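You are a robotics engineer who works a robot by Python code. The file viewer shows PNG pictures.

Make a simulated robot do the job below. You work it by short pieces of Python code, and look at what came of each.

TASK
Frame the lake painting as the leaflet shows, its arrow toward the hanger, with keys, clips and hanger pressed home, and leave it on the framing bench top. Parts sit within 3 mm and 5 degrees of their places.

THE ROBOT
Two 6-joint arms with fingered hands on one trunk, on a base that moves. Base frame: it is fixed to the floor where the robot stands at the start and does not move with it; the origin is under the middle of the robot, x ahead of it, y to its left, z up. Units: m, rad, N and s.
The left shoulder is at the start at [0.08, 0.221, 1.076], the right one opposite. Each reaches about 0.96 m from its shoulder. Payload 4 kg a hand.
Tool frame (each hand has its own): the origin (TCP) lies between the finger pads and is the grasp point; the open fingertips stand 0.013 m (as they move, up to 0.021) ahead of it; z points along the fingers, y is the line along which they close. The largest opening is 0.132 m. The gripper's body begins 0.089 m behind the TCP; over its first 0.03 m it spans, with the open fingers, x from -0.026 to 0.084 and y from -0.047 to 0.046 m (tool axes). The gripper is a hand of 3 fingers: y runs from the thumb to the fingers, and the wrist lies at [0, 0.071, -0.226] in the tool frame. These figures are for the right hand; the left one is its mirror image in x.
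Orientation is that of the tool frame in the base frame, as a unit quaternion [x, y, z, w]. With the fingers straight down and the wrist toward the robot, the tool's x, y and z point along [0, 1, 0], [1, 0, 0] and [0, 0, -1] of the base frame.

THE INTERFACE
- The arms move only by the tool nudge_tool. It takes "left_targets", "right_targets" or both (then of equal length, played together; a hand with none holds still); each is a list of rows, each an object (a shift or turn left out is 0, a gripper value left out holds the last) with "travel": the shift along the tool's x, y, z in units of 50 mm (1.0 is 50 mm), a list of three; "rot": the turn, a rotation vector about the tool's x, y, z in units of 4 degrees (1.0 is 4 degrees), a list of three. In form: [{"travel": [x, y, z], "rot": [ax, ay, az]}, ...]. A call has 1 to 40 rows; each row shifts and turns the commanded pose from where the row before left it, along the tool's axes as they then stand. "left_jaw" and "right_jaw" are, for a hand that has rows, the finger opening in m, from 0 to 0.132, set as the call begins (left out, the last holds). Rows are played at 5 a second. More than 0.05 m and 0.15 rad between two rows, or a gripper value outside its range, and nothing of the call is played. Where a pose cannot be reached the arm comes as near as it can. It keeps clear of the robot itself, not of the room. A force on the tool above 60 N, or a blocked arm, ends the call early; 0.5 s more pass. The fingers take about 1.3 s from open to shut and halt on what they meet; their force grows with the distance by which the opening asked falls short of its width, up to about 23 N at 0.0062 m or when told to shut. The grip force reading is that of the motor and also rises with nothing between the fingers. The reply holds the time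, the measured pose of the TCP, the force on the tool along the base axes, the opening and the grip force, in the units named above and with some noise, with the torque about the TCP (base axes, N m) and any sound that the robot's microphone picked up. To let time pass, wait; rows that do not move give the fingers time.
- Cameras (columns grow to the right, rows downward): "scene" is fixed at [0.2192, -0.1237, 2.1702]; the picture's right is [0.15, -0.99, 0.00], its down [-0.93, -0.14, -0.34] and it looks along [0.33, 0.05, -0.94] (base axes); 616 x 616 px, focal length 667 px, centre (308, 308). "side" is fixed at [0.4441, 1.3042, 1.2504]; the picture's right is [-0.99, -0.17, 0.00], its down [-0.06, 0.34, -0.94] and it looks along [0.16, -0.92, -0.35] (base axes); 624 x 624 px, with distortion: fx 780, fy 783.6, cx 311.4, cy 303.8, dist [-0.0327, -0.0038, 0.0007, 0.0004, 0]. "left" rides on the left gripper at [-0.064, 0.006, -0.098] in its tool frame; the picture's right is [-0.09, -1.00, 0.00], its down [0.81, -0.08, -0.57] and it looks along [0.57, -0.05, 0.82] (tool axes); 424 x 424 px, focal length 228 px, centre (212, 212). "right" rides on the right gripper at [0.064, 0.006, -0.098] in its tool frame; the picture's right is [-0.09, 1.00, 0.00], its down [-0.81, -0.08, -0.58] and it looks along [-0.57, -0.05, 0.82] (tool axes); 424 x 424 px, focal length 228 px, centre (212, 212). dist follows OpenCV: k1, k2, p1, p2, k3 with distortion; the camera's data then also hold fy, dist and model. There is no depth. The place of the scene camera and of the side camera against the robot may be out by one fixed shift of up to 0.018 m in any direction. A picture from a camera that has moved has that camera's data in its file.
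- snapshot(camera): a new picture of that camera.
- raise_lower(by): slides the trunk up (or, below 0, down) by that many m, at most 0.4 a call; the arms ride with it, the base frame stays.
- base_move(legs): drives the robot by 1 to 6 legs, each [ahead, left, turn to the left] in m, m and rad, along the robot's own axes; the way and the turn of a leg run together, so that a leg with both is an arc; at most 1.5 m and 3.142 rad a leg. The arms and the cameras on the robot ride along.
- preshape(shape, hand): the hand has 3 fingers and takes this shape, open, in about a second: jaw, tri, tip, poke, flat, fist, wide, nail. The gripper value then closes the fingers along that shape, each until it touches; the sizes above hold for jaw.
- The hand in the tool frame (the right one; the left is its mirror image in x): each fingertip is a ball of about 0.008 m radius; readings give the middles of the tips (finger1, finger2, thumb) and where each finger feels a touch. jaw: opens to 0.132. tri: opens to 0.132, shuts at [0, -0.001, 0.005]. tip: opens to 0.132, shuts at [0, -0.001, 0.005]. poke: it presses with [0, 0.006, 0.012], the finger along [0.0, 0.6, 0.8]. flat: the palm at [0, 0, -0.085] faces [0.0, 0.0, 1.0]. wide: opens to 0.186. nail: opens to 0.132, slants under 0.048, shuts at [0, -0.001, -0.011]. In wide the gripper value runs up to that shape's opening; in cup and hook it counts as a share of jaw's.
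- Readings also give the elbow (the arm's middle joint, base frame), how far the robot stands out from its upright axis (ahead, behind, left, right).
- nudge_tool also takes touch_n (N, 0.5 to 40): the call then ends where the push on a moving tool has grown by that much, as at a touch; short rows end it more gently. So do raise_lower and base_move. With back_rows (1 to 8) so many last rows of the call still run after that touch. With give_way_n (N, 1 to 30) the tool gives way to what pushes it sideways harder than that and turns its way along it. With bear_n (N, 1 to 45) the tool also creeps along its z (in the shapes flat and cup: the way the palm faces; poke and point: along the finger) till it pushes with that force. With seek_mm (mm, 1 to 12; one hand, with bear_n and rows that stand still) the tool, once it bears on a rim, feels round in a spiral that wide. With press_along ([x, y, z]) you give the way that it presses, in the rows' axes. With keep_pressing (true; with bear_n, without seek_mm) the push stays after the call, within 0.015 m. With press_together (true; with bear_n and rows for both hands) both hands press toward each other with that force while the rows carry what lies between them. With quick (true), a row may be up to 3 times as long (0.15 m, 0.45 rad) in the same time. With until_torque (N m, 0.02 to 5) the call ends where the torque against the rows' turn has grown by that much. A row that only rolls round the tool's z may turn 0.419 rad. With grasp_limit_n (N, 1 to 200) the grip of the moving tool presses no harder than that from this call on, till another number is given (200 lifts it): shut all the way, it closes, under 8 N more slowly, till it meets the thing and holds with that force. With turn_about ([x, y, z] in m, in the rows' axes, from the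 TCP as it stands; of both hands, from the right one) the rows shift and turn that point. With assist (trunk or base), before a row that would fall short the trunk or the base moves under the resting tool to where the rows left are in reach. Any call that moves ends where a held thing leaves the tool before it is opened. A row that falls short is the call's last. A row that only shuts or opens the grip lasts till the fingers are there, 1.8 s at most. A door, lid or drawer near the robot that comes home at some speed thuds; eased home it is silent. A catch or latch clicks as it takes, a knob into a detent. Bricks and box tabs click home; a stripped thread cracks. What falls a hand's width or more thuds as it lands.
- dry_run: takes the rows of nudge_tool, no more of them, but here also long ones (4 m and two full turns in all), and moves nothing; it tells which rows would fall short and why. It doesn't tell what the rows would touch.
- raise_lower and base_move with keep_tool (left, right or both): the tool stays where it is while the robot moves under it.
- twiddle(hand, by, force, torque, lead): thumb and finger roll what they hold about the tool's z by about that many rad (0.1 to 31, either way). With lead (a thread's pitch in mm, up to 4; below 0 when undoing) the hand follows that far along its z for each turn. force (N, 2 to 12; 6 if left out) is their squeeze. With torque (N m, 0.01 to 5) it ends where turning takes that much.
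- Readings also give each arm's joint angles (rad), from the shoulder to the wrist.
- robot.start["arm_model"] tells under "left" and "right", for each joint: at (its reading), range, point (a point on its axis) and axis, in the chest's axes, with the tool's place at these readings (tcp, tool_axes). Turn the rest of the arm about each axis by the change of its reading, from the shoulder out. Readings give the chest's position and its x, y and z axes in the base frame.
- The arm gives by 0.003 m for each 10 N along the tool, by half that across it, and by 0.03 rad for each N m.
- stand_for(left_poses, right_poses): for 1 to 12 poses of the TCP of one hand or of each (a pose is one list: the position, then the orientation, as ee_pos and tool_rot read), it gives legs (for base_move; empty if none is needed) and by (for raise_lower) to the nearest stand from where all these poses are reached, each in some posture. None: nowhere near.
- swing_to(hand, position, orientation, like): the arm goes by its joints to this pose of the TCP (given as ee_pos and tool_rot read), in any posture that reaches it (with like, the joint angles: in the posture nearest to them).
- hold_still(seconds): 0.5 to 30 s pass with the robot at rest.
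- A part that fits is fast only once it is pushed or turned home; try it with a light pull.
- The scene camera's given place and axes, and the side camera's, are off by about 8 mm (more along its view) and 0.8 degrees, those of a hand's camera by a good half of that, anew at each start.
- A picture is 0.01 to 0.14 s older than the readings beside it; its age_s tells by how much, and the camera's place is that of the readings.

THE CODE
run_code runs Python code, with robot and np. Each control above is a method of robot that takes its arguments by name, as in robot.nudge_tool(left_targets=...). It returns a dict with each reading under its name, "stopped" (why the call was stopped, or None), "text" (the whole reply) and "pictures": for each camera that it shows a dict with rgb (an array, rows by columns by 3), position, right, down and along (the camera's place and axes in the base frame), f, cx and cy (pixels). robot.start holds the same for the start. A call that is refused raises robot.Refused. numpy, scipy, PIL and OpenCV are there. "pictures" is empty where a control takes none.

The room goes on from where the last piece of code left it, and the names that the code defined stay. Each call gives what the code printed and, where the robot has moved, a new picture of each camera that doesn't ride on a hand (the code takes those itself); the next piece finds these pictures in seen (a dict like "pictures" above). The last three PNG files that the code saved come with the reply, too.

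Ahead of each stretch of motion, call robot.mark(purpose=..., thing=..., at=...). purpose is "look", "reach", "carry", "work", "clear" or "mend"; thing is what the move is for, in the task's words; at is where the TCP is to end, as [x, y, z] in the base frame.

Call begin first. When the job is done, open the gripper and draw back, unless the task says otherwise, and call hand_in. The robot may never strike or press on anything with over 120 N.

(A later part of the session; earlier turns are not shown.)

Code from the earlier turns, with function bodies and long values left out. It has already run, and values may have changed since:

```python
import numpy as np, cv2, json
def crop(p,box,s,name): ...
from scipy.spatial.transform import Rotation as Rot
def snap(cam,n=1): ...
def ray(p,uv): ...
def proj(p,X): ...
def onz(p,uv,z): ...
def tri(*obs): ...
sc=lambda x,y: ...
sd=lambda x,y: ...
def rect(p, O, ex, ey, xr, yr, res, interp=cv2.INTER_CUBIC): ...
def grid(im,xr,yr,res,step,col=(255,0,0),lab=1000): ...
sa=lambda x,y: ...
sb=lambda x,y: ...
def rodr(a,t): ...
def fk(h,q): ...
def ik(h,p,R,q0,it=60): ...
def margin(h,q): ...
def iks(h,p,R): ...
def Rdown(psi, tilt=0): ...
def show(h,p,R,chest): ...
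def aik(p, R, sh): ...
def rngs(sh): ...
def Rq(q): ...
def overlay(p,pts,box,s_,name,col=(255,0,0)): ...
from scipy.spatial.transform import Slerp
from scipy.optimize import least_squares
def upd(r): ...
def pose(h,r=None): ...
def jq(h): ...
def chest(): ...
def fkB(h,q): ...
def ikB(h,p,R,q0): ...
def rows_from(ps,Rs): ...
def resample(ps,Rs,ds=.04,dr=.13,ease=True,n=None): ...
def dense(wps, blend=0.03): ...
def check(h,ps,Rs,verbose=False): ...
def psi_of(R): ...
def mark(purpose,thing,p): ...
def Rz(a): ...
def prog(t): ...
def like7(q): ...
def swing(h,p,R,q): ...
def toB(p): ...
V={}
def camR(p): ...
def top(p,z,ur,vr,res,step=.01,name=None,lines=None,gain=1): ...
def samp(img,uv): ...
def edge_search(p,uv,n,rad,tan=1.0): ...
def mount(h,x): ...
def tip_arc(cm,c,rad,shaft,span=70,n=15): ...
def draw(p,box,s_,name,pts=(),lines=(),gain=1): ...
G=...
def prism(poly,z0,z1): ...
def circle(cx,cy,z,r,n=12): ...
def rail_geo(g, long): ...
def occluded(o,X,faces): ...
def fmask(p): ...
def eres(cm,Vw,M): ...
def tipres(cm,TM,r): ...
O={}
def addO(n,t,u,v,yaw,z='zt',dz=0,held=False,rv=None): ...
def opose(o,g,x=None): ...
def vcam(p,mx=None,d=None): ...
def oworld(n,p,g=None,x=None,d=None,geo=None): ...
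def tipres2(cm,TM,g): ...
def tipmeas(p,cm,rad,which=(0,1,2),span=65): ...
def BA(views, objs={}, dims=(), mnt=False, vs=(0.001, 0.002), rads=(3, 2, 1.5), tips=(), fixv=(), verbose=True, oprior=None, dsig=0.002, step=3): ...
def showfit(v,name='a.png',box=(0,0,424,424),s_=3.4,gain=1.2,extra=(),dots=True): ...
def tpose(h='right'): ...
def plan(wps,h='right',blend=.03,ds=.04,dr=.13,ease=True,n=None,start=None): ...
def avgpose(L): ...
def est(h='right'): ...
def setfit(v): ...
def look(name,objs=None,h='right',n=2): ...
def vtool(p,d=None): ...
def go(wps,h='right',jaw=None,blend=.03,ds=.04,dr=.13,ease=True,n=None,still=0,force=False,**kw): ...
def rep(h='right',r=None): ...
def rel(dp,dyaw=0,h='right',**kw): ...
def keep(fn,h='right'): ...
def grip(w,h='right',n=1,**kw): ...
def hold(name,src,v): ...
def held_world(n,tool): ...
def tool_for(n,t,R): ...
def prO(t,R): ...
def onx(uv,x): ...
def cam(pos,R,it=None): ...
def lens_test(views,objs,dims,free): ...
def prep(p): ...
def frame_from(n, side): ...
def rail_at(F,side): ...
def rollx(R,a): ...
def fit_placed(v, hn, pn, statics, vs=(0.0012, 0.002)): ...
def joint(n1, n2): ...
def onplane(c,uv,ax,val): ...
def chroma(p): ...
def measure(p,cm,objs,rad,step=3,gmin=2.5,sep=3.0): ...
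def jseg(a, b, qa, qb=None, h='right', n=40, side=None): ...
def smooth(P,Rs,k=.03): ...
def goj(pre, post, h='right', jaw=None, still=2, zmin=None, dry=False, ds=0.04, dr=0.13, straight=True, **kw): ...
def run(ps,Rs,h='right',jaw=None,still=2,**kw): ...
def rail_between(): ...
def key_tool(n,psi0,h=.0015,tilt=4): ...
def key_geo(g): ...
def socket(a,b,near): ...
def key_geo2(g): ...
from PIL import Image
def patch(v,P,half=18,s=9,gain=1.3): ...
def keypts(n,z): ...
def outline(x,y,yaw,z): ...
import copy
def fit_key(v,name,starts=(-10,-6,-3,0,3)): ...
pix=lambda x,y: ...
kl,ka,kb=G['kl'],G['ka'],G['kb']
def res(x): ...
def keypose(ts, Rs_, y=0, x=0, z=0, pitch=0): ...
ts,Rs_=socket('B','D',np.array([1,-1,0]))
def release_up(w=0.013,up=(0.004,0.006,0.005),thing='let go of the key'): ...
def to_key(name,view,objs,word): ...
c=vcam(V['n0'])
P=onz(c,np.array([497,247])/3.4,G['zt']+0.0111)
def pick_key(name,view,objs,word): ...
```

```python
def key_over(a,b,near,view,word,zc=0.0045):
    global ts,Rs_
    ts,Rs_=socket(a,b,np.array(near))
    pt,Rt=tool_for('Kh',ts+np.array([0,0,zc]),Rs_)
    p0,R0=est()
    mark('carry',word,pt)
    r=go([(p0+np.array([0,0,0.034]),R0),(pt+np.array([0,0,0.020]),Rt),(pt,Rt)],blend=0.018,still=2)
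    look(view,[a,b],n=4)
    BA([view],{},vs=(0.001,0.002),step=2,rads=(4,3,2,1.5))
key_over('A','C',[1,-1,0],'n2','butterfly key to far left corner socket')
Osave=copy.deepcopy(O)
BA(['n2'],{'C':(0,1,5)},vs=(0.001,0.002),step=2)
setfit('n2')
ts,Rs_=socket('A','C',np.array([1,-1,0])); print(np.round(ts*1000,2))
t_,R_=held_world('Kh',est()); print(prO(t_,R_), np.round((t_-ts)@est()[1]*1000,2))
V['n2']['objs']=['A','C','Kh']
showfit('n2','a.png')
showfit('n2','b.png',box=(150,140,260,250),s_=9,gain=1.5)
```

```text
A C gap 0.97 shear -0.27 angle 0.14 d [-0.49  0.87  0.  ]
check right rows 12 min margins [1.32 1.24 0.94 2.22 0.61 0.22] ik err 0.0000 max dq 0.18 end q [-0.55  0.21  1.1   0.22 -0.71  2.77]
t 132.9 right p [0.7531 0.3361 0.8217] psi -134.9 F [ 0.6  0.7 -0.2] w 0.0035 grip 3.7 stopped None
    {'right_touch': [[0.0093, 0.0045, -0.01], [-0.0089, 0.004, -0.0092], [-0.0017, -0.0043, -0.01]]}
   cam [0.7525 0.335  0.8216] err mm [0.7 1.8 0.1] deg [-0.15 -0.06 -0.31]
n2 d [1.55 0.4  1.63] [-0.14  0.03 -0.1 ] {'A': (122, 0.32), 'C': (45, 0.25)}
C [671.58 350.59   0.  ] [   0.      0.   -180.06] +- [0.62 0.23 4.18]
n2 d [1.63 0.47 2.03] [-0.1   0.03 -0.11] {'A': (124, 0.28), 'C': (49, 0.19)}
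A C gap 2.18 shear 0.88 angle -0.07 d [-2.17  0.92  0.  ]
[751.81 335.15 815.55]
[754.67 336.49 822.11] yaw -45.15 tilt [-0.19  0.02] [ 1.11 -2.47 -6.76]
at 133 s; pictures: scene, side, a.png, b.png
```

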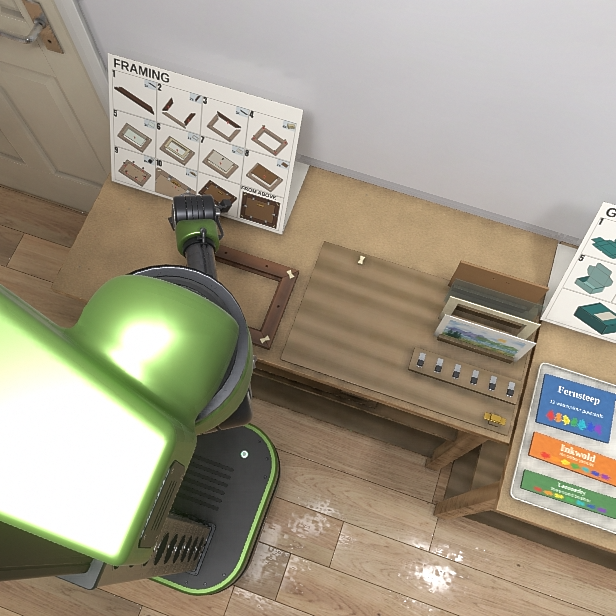

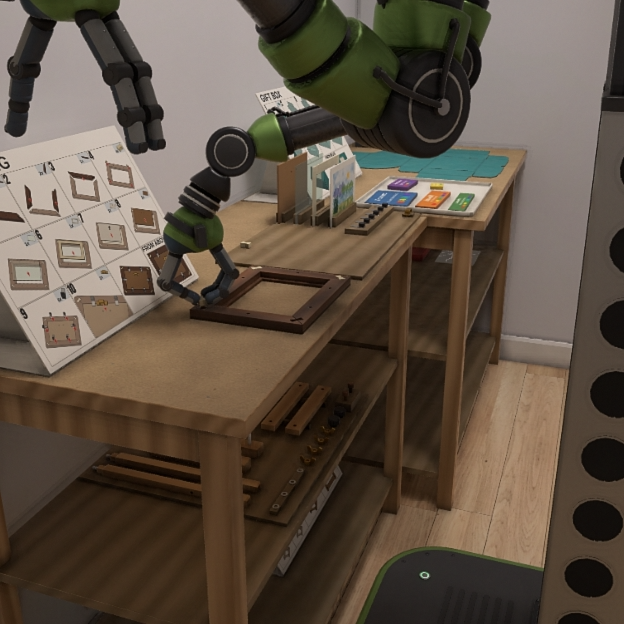

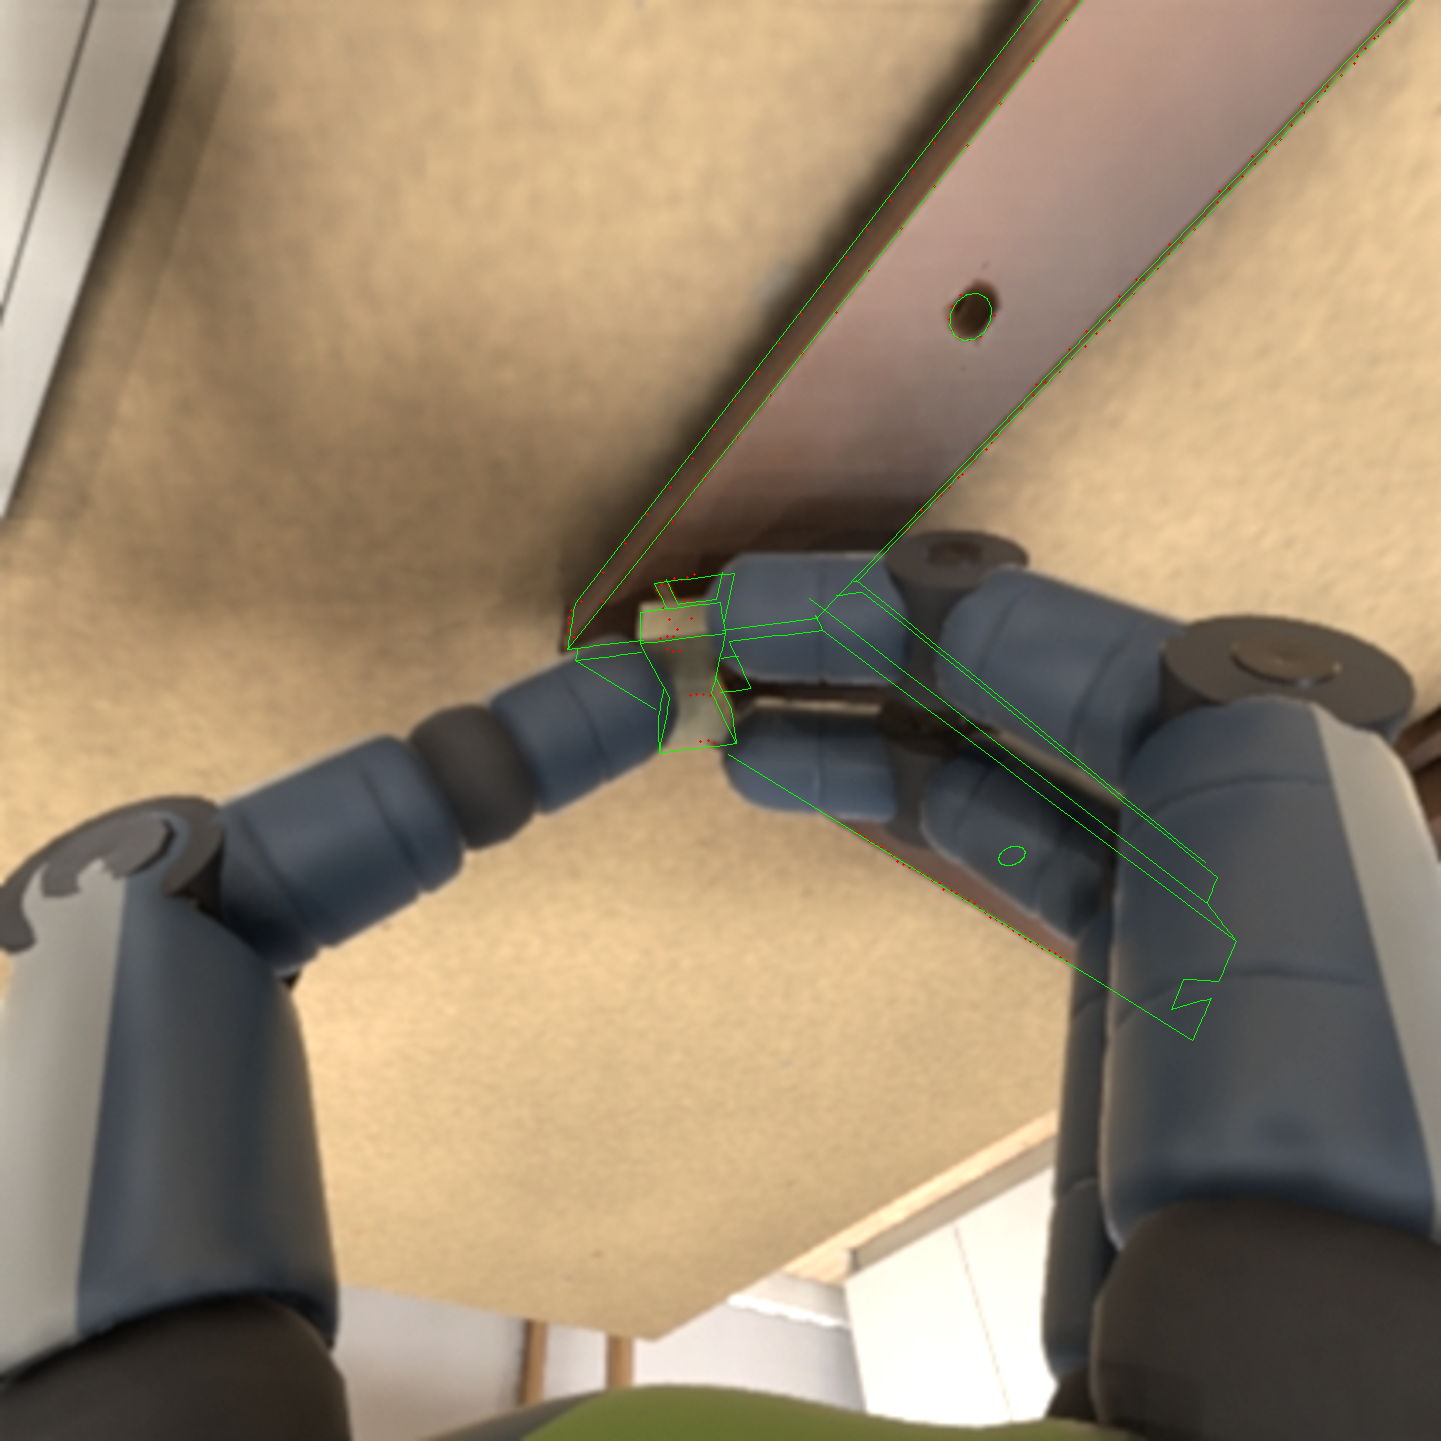

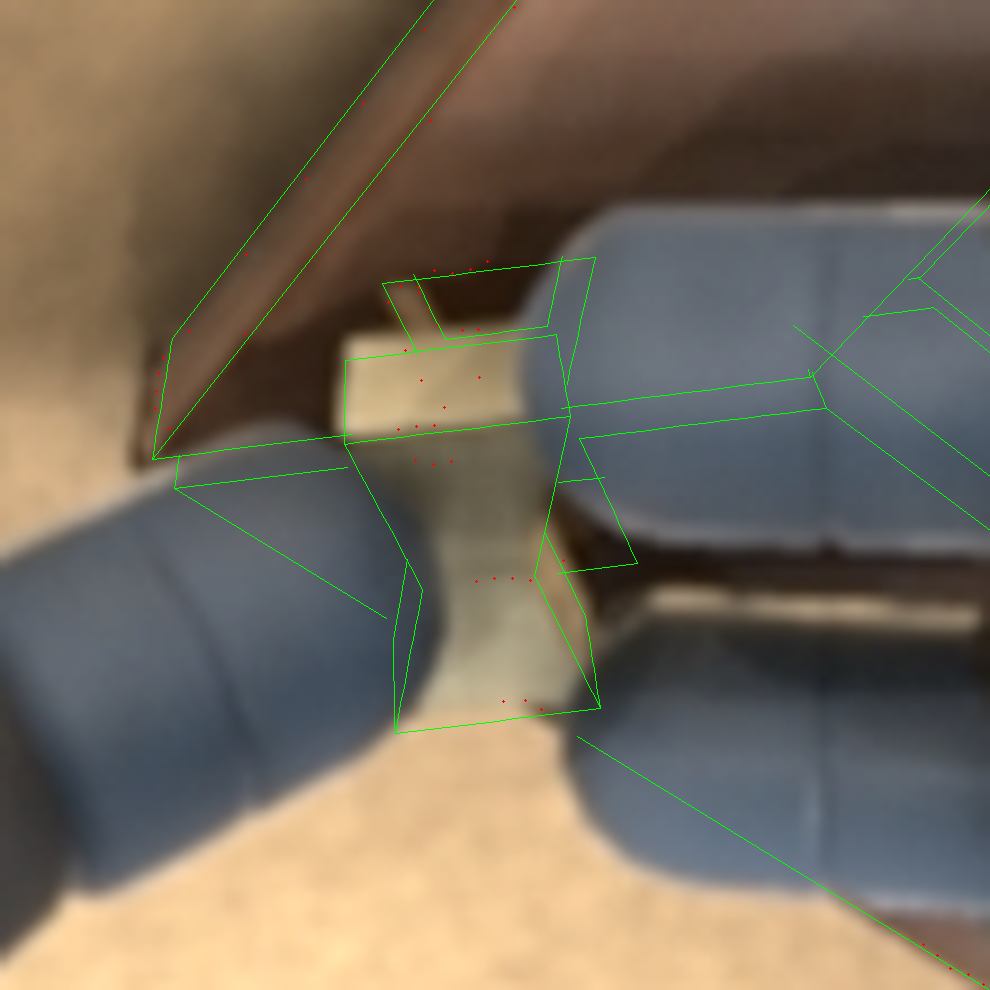

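```python
def gam(v,box,s,name,g=0.55,gain=1.0):
    im=np.asarray(V[v]['rgb'] if isinstance(v,str) else v['rgb']).astype(np.float32)/255
    im=np.clip(gain*im**g,0,1)*255
    Image.fromarray(im.astype(np.uint8)).crop(box).resize((int((box[2]-box[0])*s),int((box[3]-box[1])*s)),Image.BICUBIC).save(name)
gam('n2',(150,140,260,250),9,'a.png',0.5,1.15)
O['C']=copy.deepcopy(Osave['C'])
for v in ['h2','h3','h4','i0']: print(v,V[v]['objs'])
gam('h4',(0,0,424,424),3,'b.png',0.8)
gam('i0',(0,0,424,424),3,'c.png',0.8)
```

```text
h2 ['A', 'B', 'D']
h3 ['A', 'B', 'D']
h4 ['A', 'B', 'D']
i0 ['A', 'B', 'C', 'D']
at 133 s; pictures: a.png, b.png, c.png
```

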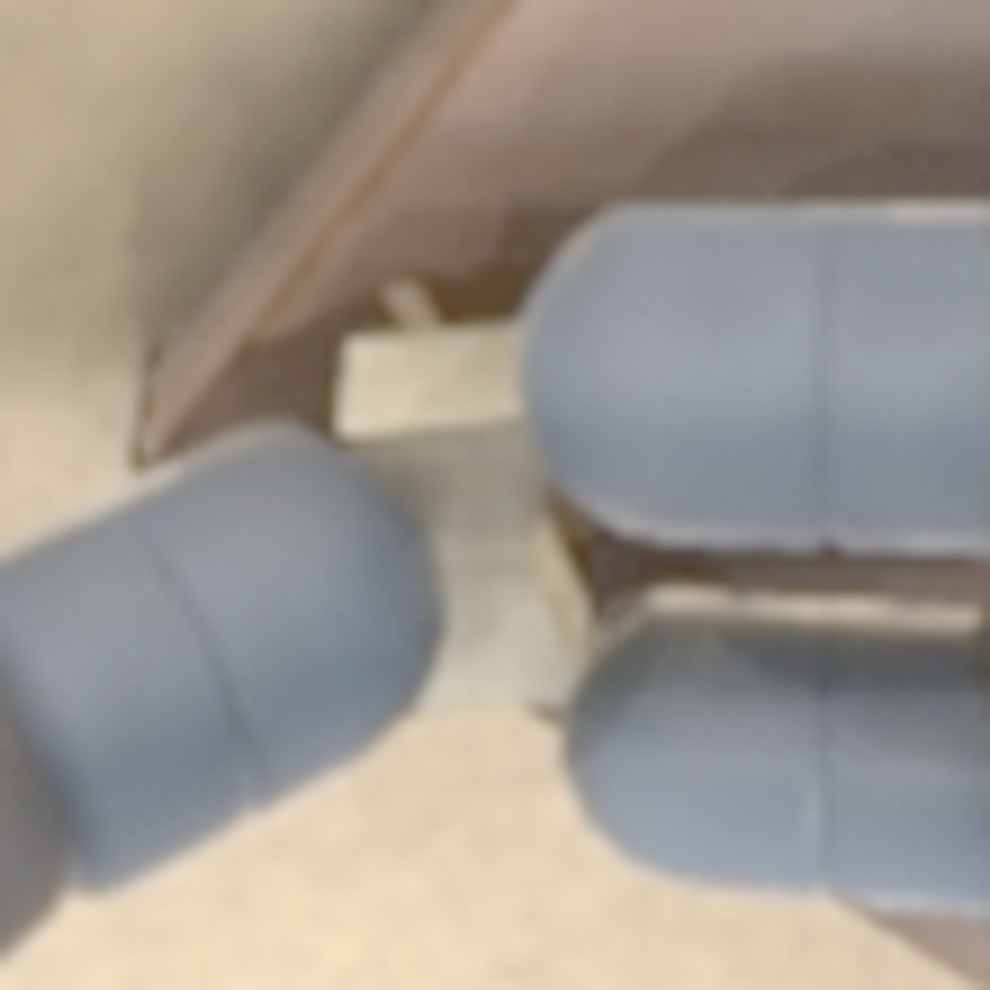

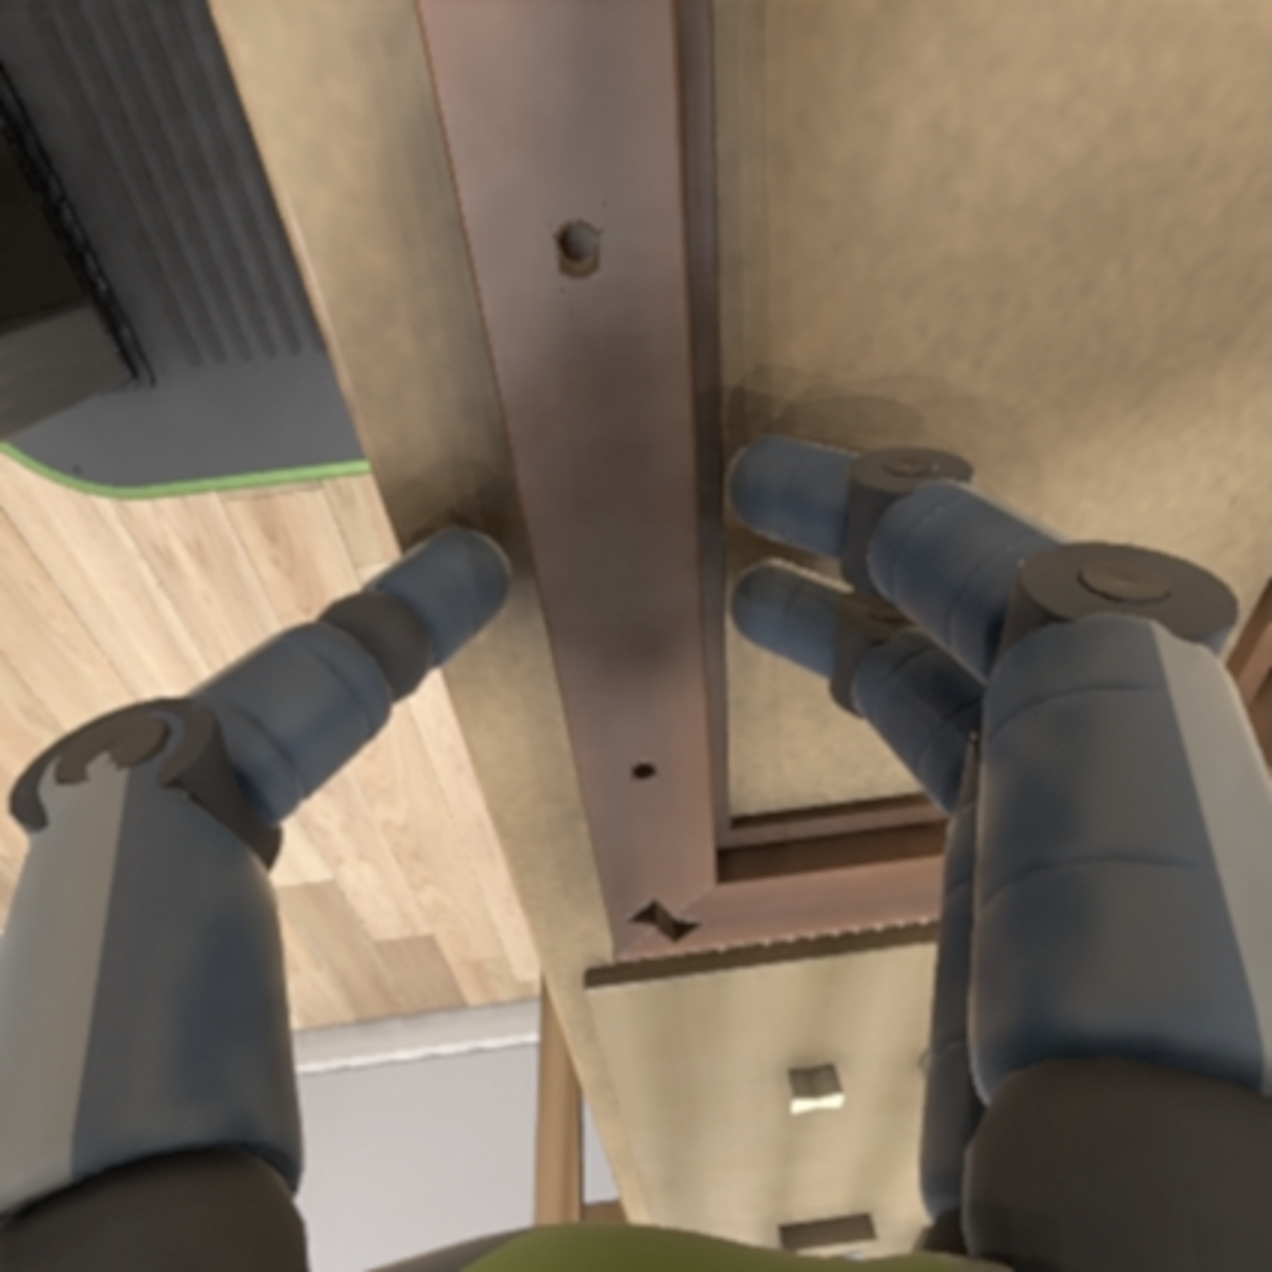

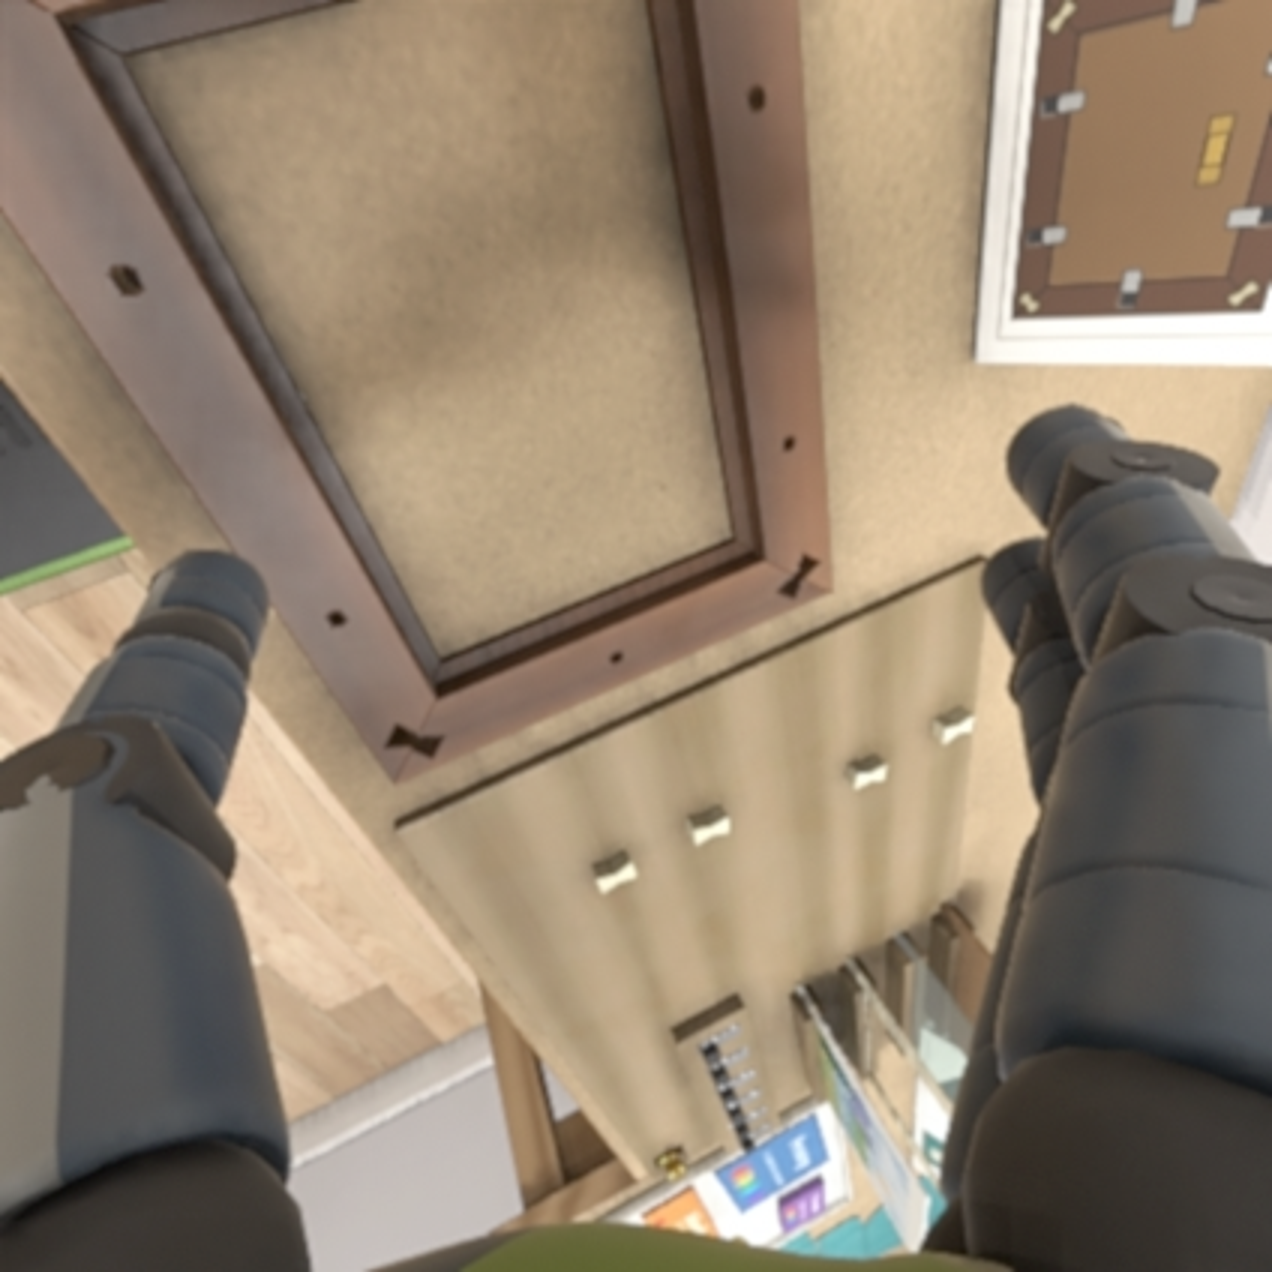

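```python
O['C']['x'][:]=[0.6738,0.3506,0,0,0,np.radians(-180.0)]
def fit_held_pts(view,pts,lines,xtop=-0.0007,name='Kh'):
    c=vcam(V[view]); tool=vtool(V[view])
    t0,R0=held_world(name,(np.zeros(3),np.eye(3)))
    def pose_(x):
        R=Rot.from_rotvec(x[3:]).as_matrix()@R0
        top_=t0+R0@np.array([0,0,0.0111])+x[:3]
        return top_-R@np.array([0,0,0.0111]),R,top_
    def pr(t,R,P): return np.array(proj(c,tool[0]+tool[1]@(t+R@np.array(P))))
    def res(x):
        t,R,top_=pose_(x); out=[]
        for P,q in pts: out+=list((pr(t,R,P)-q)/0.4)
        for P,Q,q in lines:
            a,b=pr(t,R,P),pr(t,R,Q); n=np.array([b[1]-a[1],a[0]-b[0]]); n/=np.linalg.norm(n)
            out.append(n@(q-a)/0.3)
        out.append((top_[0]-xtop)/0.0003); out+=list(x[3:]/0.15)
        return np.array(out)
    s=least_squares(res,np.zeros(6),x_scale=[1e-3]*3+[1e-2]*3)
    t,R,top_=pose_(s.x); print('res',np.round(s.fun,1),'top',np.round(top_*1000,2),'bottom',np.round(t*1000,2),'rot',np.round(np.degrees(s.x[3:]),1))
    O[name]['x'][:]=np.r_[t,0,0,0]; O[name]['R0']=R
H_=0.0111
pts=[((kl,kb,H_),pix(335,439)),((kl,kb,0.002),pix(344,338)),((0,-ka,H_),pix(534,568))]
lines=[((kl,kb,H_),(kl,-kb,H_),pix(515,419)),((kl,kb,0.002),(kl,-kb,0.002),pix(510,322)),((-kl,kb,H_),(-kl,-kb,H_),pix(450,711)),((-kl,kb,H_),(-kl,-kb,H_),pix(530,704)),((0,-ka,0.002),(-kl,-kb,0.002),pix(572,560)),((0,-ka,H_),(-kl,-kb,H_),pix(570,655))]
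Kh_old=copy.deepcopy(O['Kh'])
fit_held_pts('n2',pts,lines)
V['n2']['objs']=['A','C']
BA(['n2'],{},vs=(0.001,0.002),step=2); setfit('n2')
V['n2']['objs']=['A','C','Kh']
ts,Rs_=socket('A','C',np.array([1,-1,0])); print(np.round(ts*1000,2))
t_,R_=held_world('Kh',est()); print(prO(t_,R_), np.round((t_-ts)@est()[1]*1000,2))
showfit('n2','b.png',box=(150,140,260,250),s_=9,gain=1.7,dots=False)
```

```text
res [ 0.3 -0.4  0.5  1.5 -1.7 -0.1  0.3  1.9 -0.8 -1.   0.4 -1.2  2.  -0.4  0.4 -0. ] top [-0.1  -1.78 -9.16] bottom [ 0.61 -1.97  1.91] rot [-3.2  3.8 -0.1]
n2 d [1.67 0.46 1.99] [-0.12  0.03 -0.13] {'A': (117, 0.28), 'C': (42, 0.23)}
A C gap 0.67 shear -0.77 angle -0.01 d [0.08 1.02 0.  ]
[752.93 335.2  815.55]
[755.54 335.45 821.53] yaw -44.69 tilt [-5.13 -0.41] [ 1.7  -1.56 -6.11]
at 133 s; pictures: b.png
```

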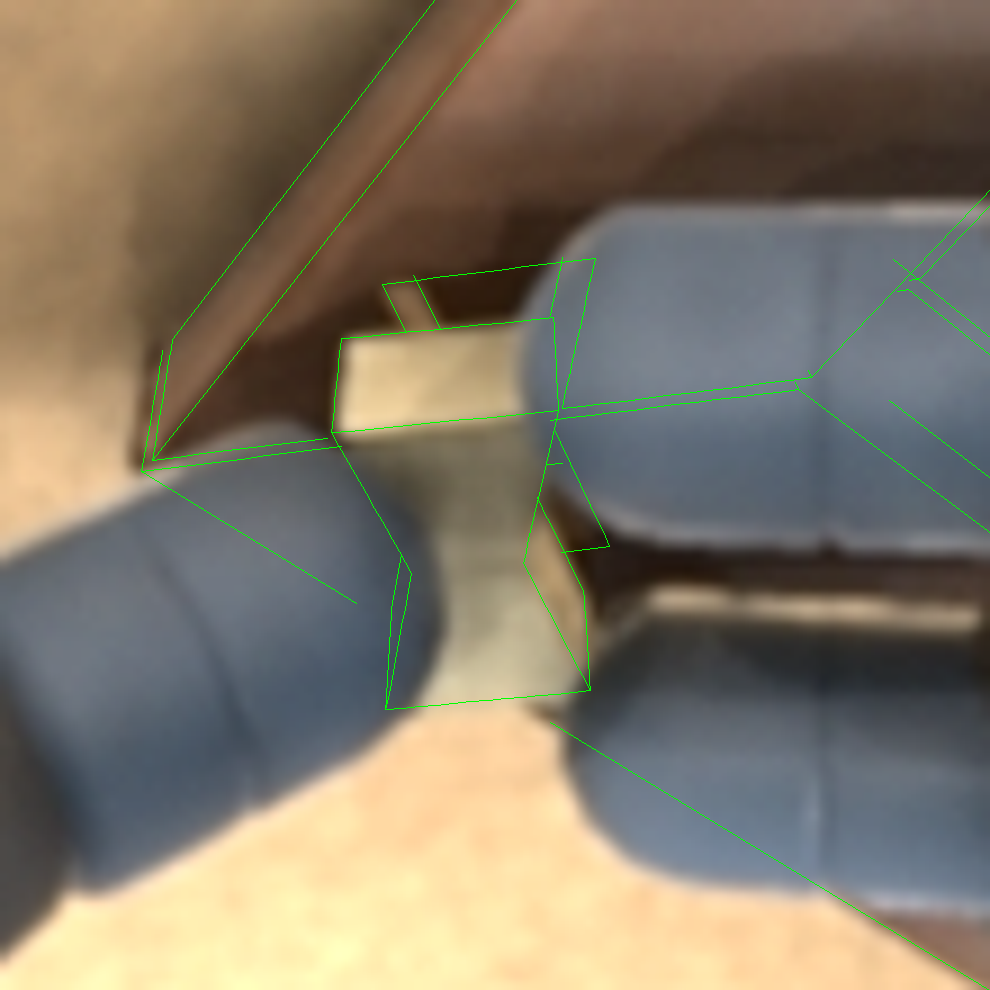

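```python
w1=keypose(ts,Rs_,y=-0.0002,z=0.0015,pitch=2)
mark('carry','butterfly key into far left corner socket',w1[0])
r=go([w1],n=3,ease=False,still=1)
def chk(view,objs,free={}):
    look(view,objs,n=4)
    BA([view],free,vs=(0.001,0.002),step=2); setfit(view)
    t_,R_=held_world('Kh',est()); print(prO(t_,R_), np.round((t_-ts)@est()[1]*1000,2))
    V[view]['objs']=objs+['Kh']
    showfit(view,'b.png',box=(150,140,260,250),s_=9,gain=1.7,dots=False)
chk('n3',['A','C'])
```

```text
check right rows 3 min margins [1.32 1.34 1.06 2.56 1.29 0.22] ik err 0.0000 max dq 0.03 end q [-0.53  0.19  1.11  0.3  -0.66  2.71]
t 134.0 right p [0.751  0.3342 0.8177] psi -134.9 F [-1.1 -0.3 -0.8] w 0.0035 grip 3.7 stopped None
    {'right_touch': [[0.009, 0.0042, -0.0094], [-0.0089, 0.0043, -0.0089], [-0.001, -0.0048, -0.011]]}
   cam [0.7497 0.3342 0.8165] err mm [-1.6 -0.2 -2.5] deg [ 0.07 -0.01  0.01]
n3 d [ 0.79 -0.93  0.82] [-0.01 -0.06 -0.01] {'A': (75, 0.26), 'C': (56, 0.22)}
[753.36 334.33 816.98] yaw -44.99 tilt [-1.39 -1.49] [ 0.88  0.33 -1.45]
at 134 s; pictures: scene, side, b.png
```

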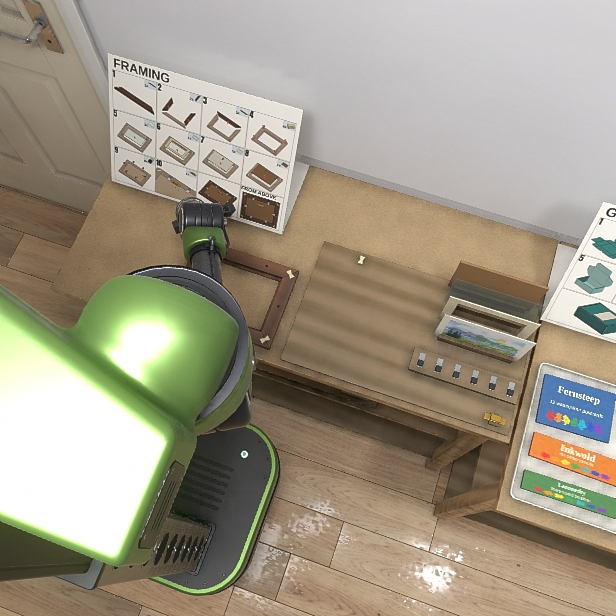

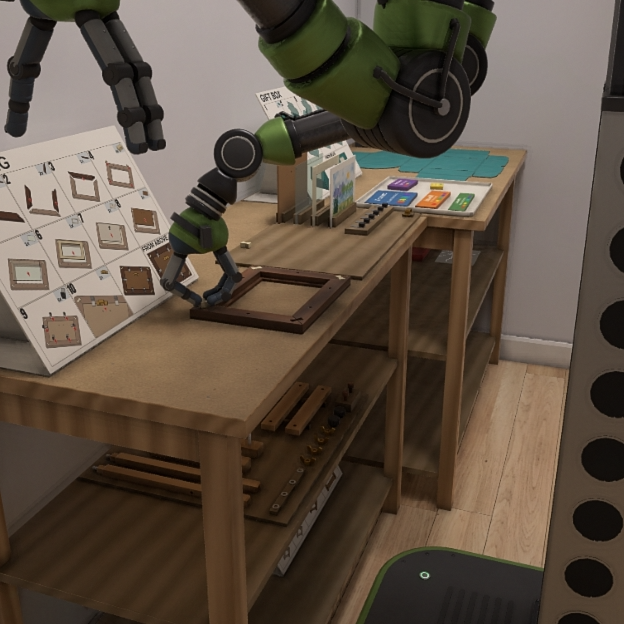

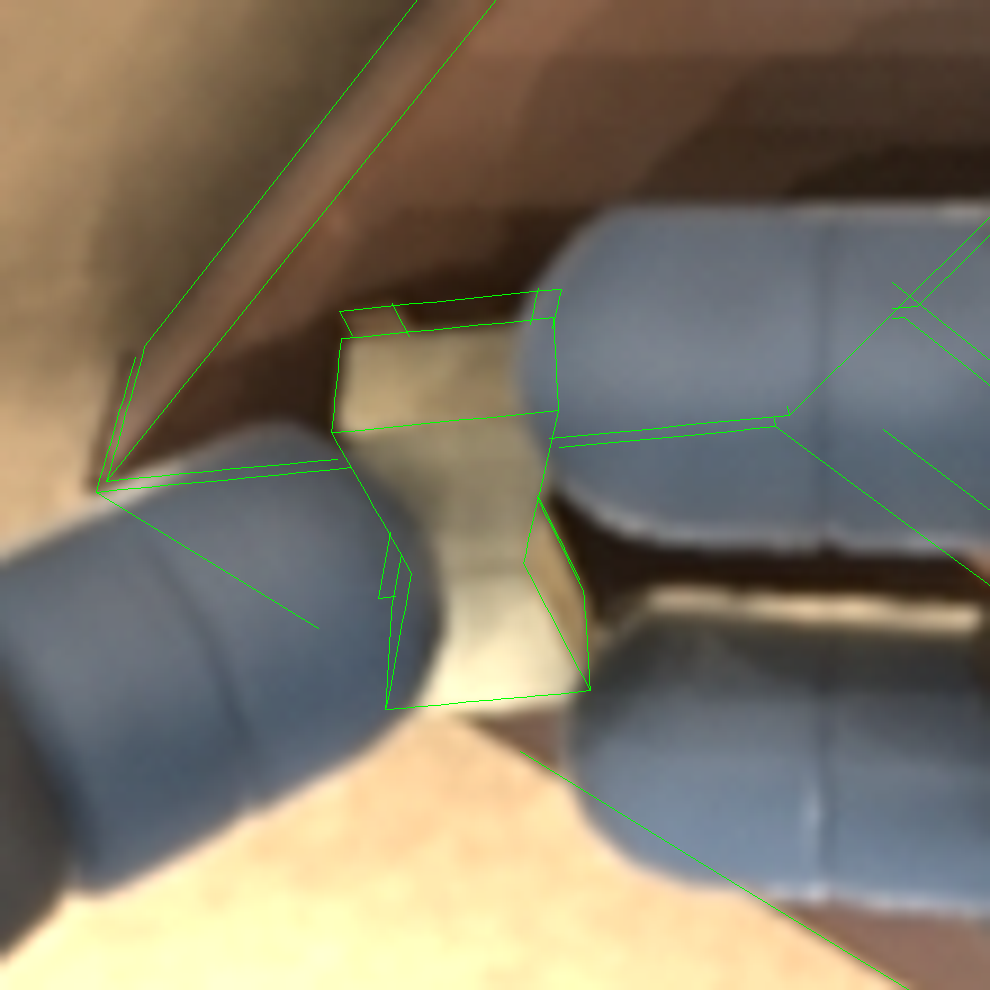

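```python
def seat(y0=0,x0=0,pitch=2,path=((0.6,0.3),(0.3,0.8),(-0.4,0.3),(0,0.2))):
    w1=keypose(ts,Rs_,y=y0,x=x0,z=0.001,pitch=pitch); w2=keypose(ts,Rs_,y=y0,x=x0,z=-0.0045,pitch=pitch)
    mark('work','set butterfly key into its socket',keypose(ts,Rs_,z=-0.002)[0])
    r=go([w1,w2],ds=0.0012,dr=0.045,blend=0.0,ease=False,touch_n=2.5)
seat(y0=-0.0001,x0=0.0)
chk('n4',['A','C'])
```

```text
check right rows 6 min margins [1.34 1.34 1.05 2.55 1.35 0.29] ik err 0.0000 max dq 0.01 end q [-0.53  0.19  1.08  0.31 -0.64  2.7 ]
t 135.4 right p [0.7514 0.3354 0.8172] psi -134.9 F [-0.1 -0.2  0.1] w 0.0036 grip 3.8 stopped stopped in row 5 (right hand): the force on the tool changed by as much as was asked; the commanded pose now lies on the row's line, as far along as the tool got
    {'right_touch': [[0.0094, 0.004, -0.0086], [-0.0092, 0.0037, -0.0084], [-0.0004, -0.0053, -0.0103]], 'stopped in row 5 (right hand)': "the force on the tool changed by as much as was asked; the commanded pose now lies on the row's line, as far along as the tool got"}
   cam [0.7503 0.3356 0.8168] err mm [-0.9  1.3  3.8] deg [ 0.03 -0.04  0.15]
n4 d [ 0.01  0.31 -0.84] [-0.06 -0.03 -0.05] {'A': (67, 0.22), 'C': (53, 0.26)}
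[752.44 336.78 814.11] yaw -44.92 tilt [-1.43 -1.5 ] [-1.42 -0.8   1.47]
at 135 s; pictures: scene, side, b.png
```

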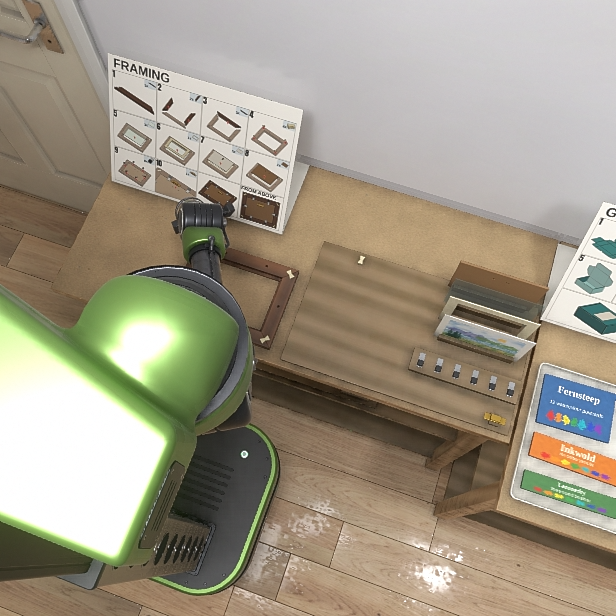

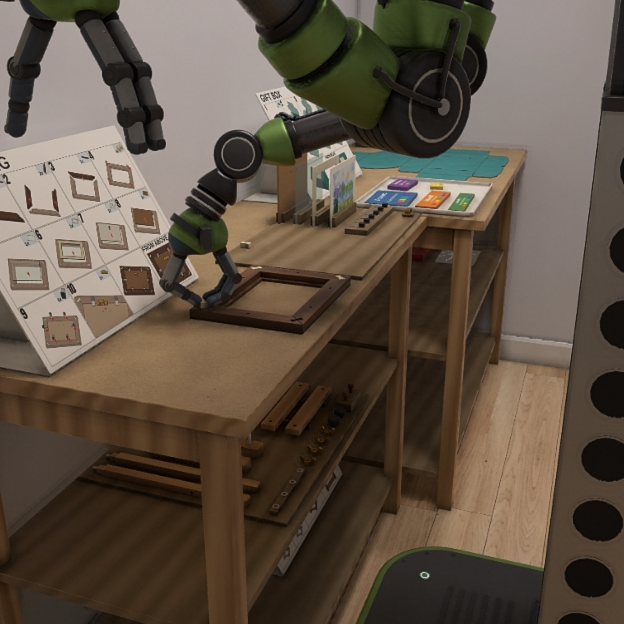

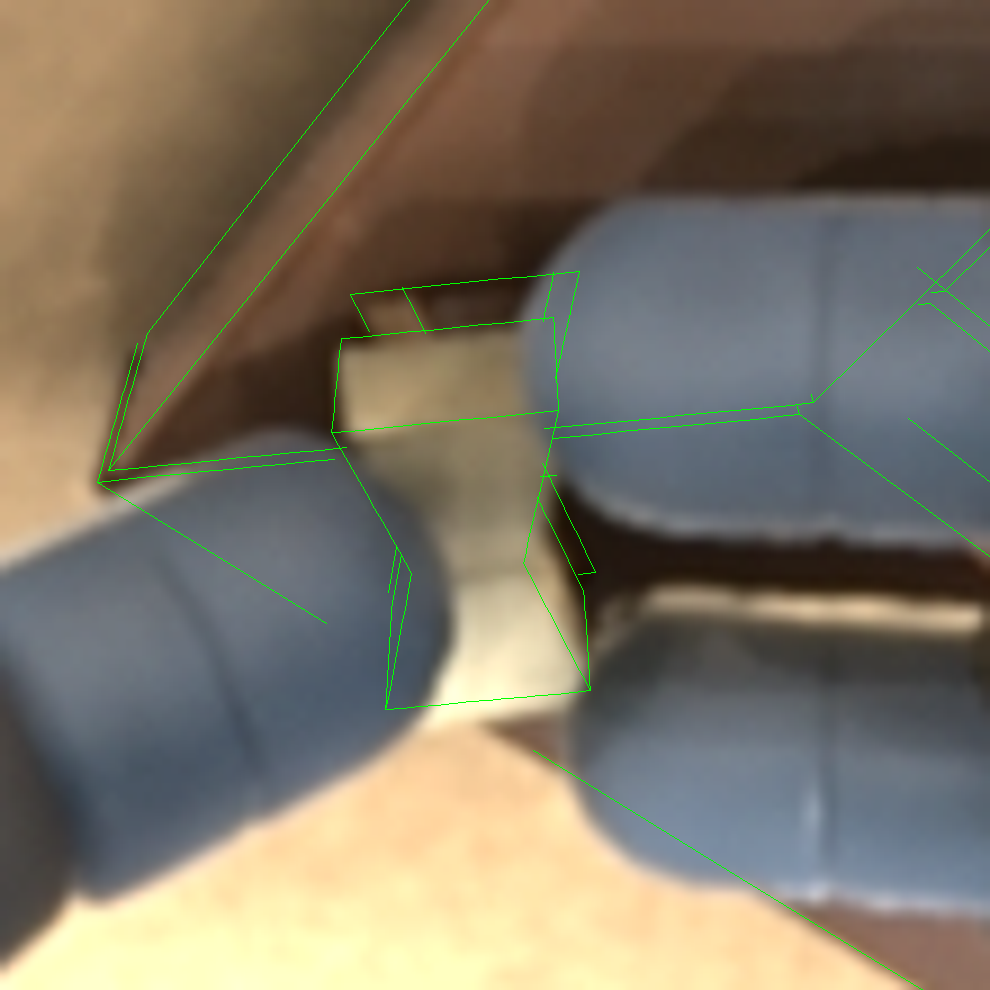

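```python
def wiggle(xy,bear=1.5,step=0.5):
    rows=[];prev=np.zeros(2)
    p0,R0=est()
    ex=R0[:,0].copy(); ex[2]=0; ex/=np.linalg.norm(ex); ey=R0[:,1].copy(); ey[2]=0; ey/=np.linalg.norm(ey)
    for q in xy:
        d=np.array(q,float)-prev; prev=np.array(q,float); n=max(1,int(np.ceil(np.linalg.norm(d)/step)))
        dt=R0.T@(ex*d[0]+ey*d[1])/50/n
        rows+=[{'travel':list(dt),'rot':[0,0,0]}]*n
    rows+=[{'travel':[0,0,0],'rot':[0,0,0]}]
    r=robot.nudge_tool(right_targets=rows,bear_n=bear); upd(r); rep(); return r
mark('work','ease butterfly key into its socket',keypose(ts,Rs_,z=-0.002)[0])
wiggle([(1.2,0.8),(2.0,1.8),(2.2,1.4),(1.8,1.2)])
chk('n5',['A','C'])
```

```text
t 137.7 right p [0.752  0.3333 0.8165] psi -134.9 F [-0.9 -0.8  0.6] w 0.0036 grip 3.7 stopped None
    {'right_touch': [[0.0084, 0.004, -0.0063], [-0.0089, 0.0037, -0.0088], [-0.0007, -0.0043, -0.0103]]}
n5 d [ 0.89 -1.01  1.39] [-0.05  0.   -0.1 ] {'A': (73, 0.27), 'C': (62, 0.19)}
[753.18 332.67 815.52] yaw -44.97 tilt [-1.41 -1.54] [ 1.96  1.62 -0.  ]
at 138 s; pictures: scene, side, b.png
```

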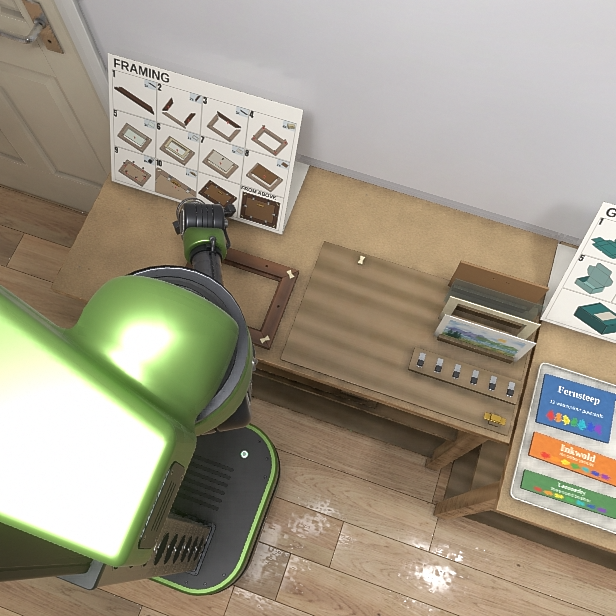

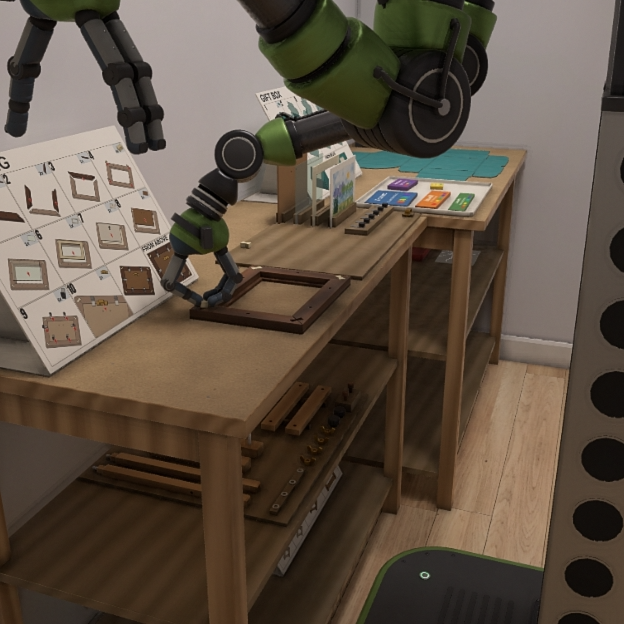

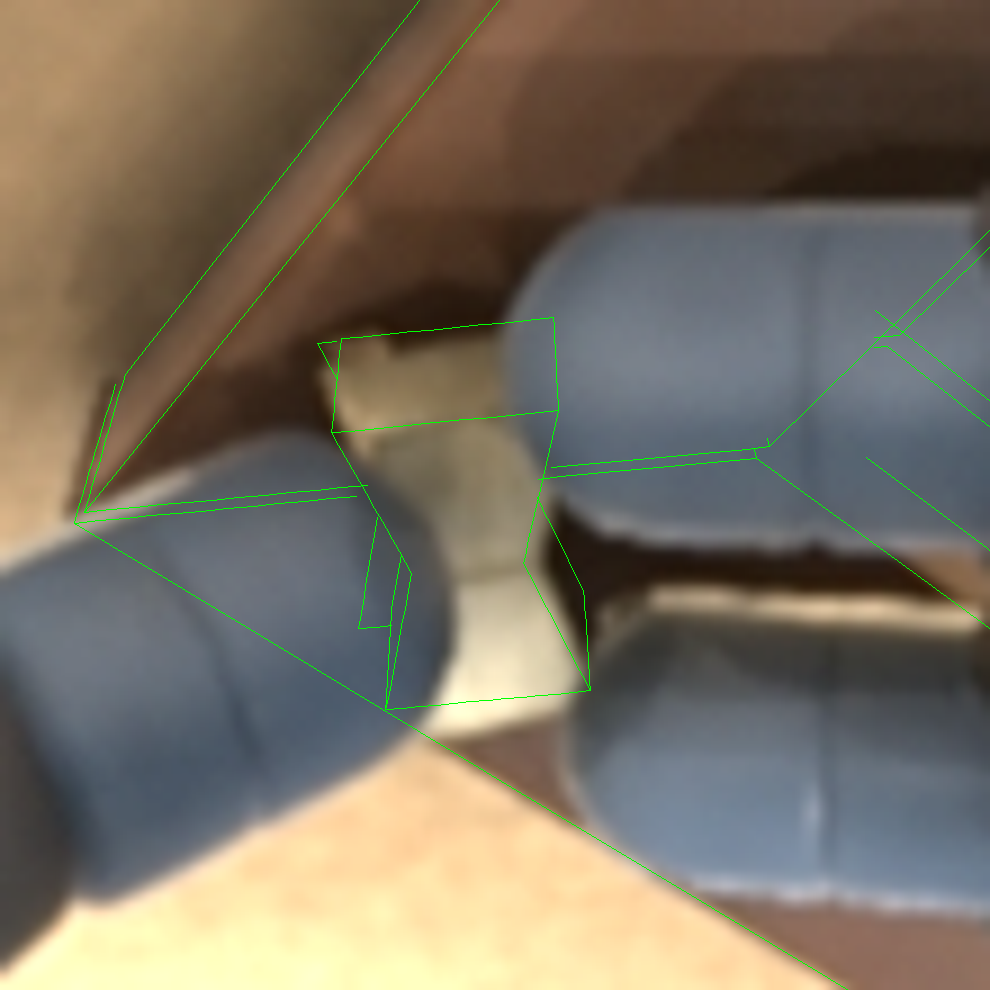

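```python
wiggle([(0.0,-1.4)],bear=1.5)
chk('n6',['A','C'])
gam('n6',(150,140,260,250),9,'a.png',0.6,1.2)
```

```text
t 138.9 right p [0.7531 0.3342 0.8138] psi -134.9 F [-0.5 -0.2  0.9] w 0.0036 grip 4.1 stopped None
    {'right_touch': [[0.009, 0.0042, -0.0069], [-0.0083, 0.0046, -0.0091], [-0.0009, -0.0042, -0.0101]]}
n6 d [-0.92 -1.41  0.61] [ 0.03  0.11 -0.18] {'A': (65, 0.31), 'C': (67, 0.25)}
[753.75 333.44 812.85] yaw -45.12 tilt [-1.36 -1.42] [1.91 0.62 2.65]
at 139 s; pictures: scene, side, b.png, a.png
```

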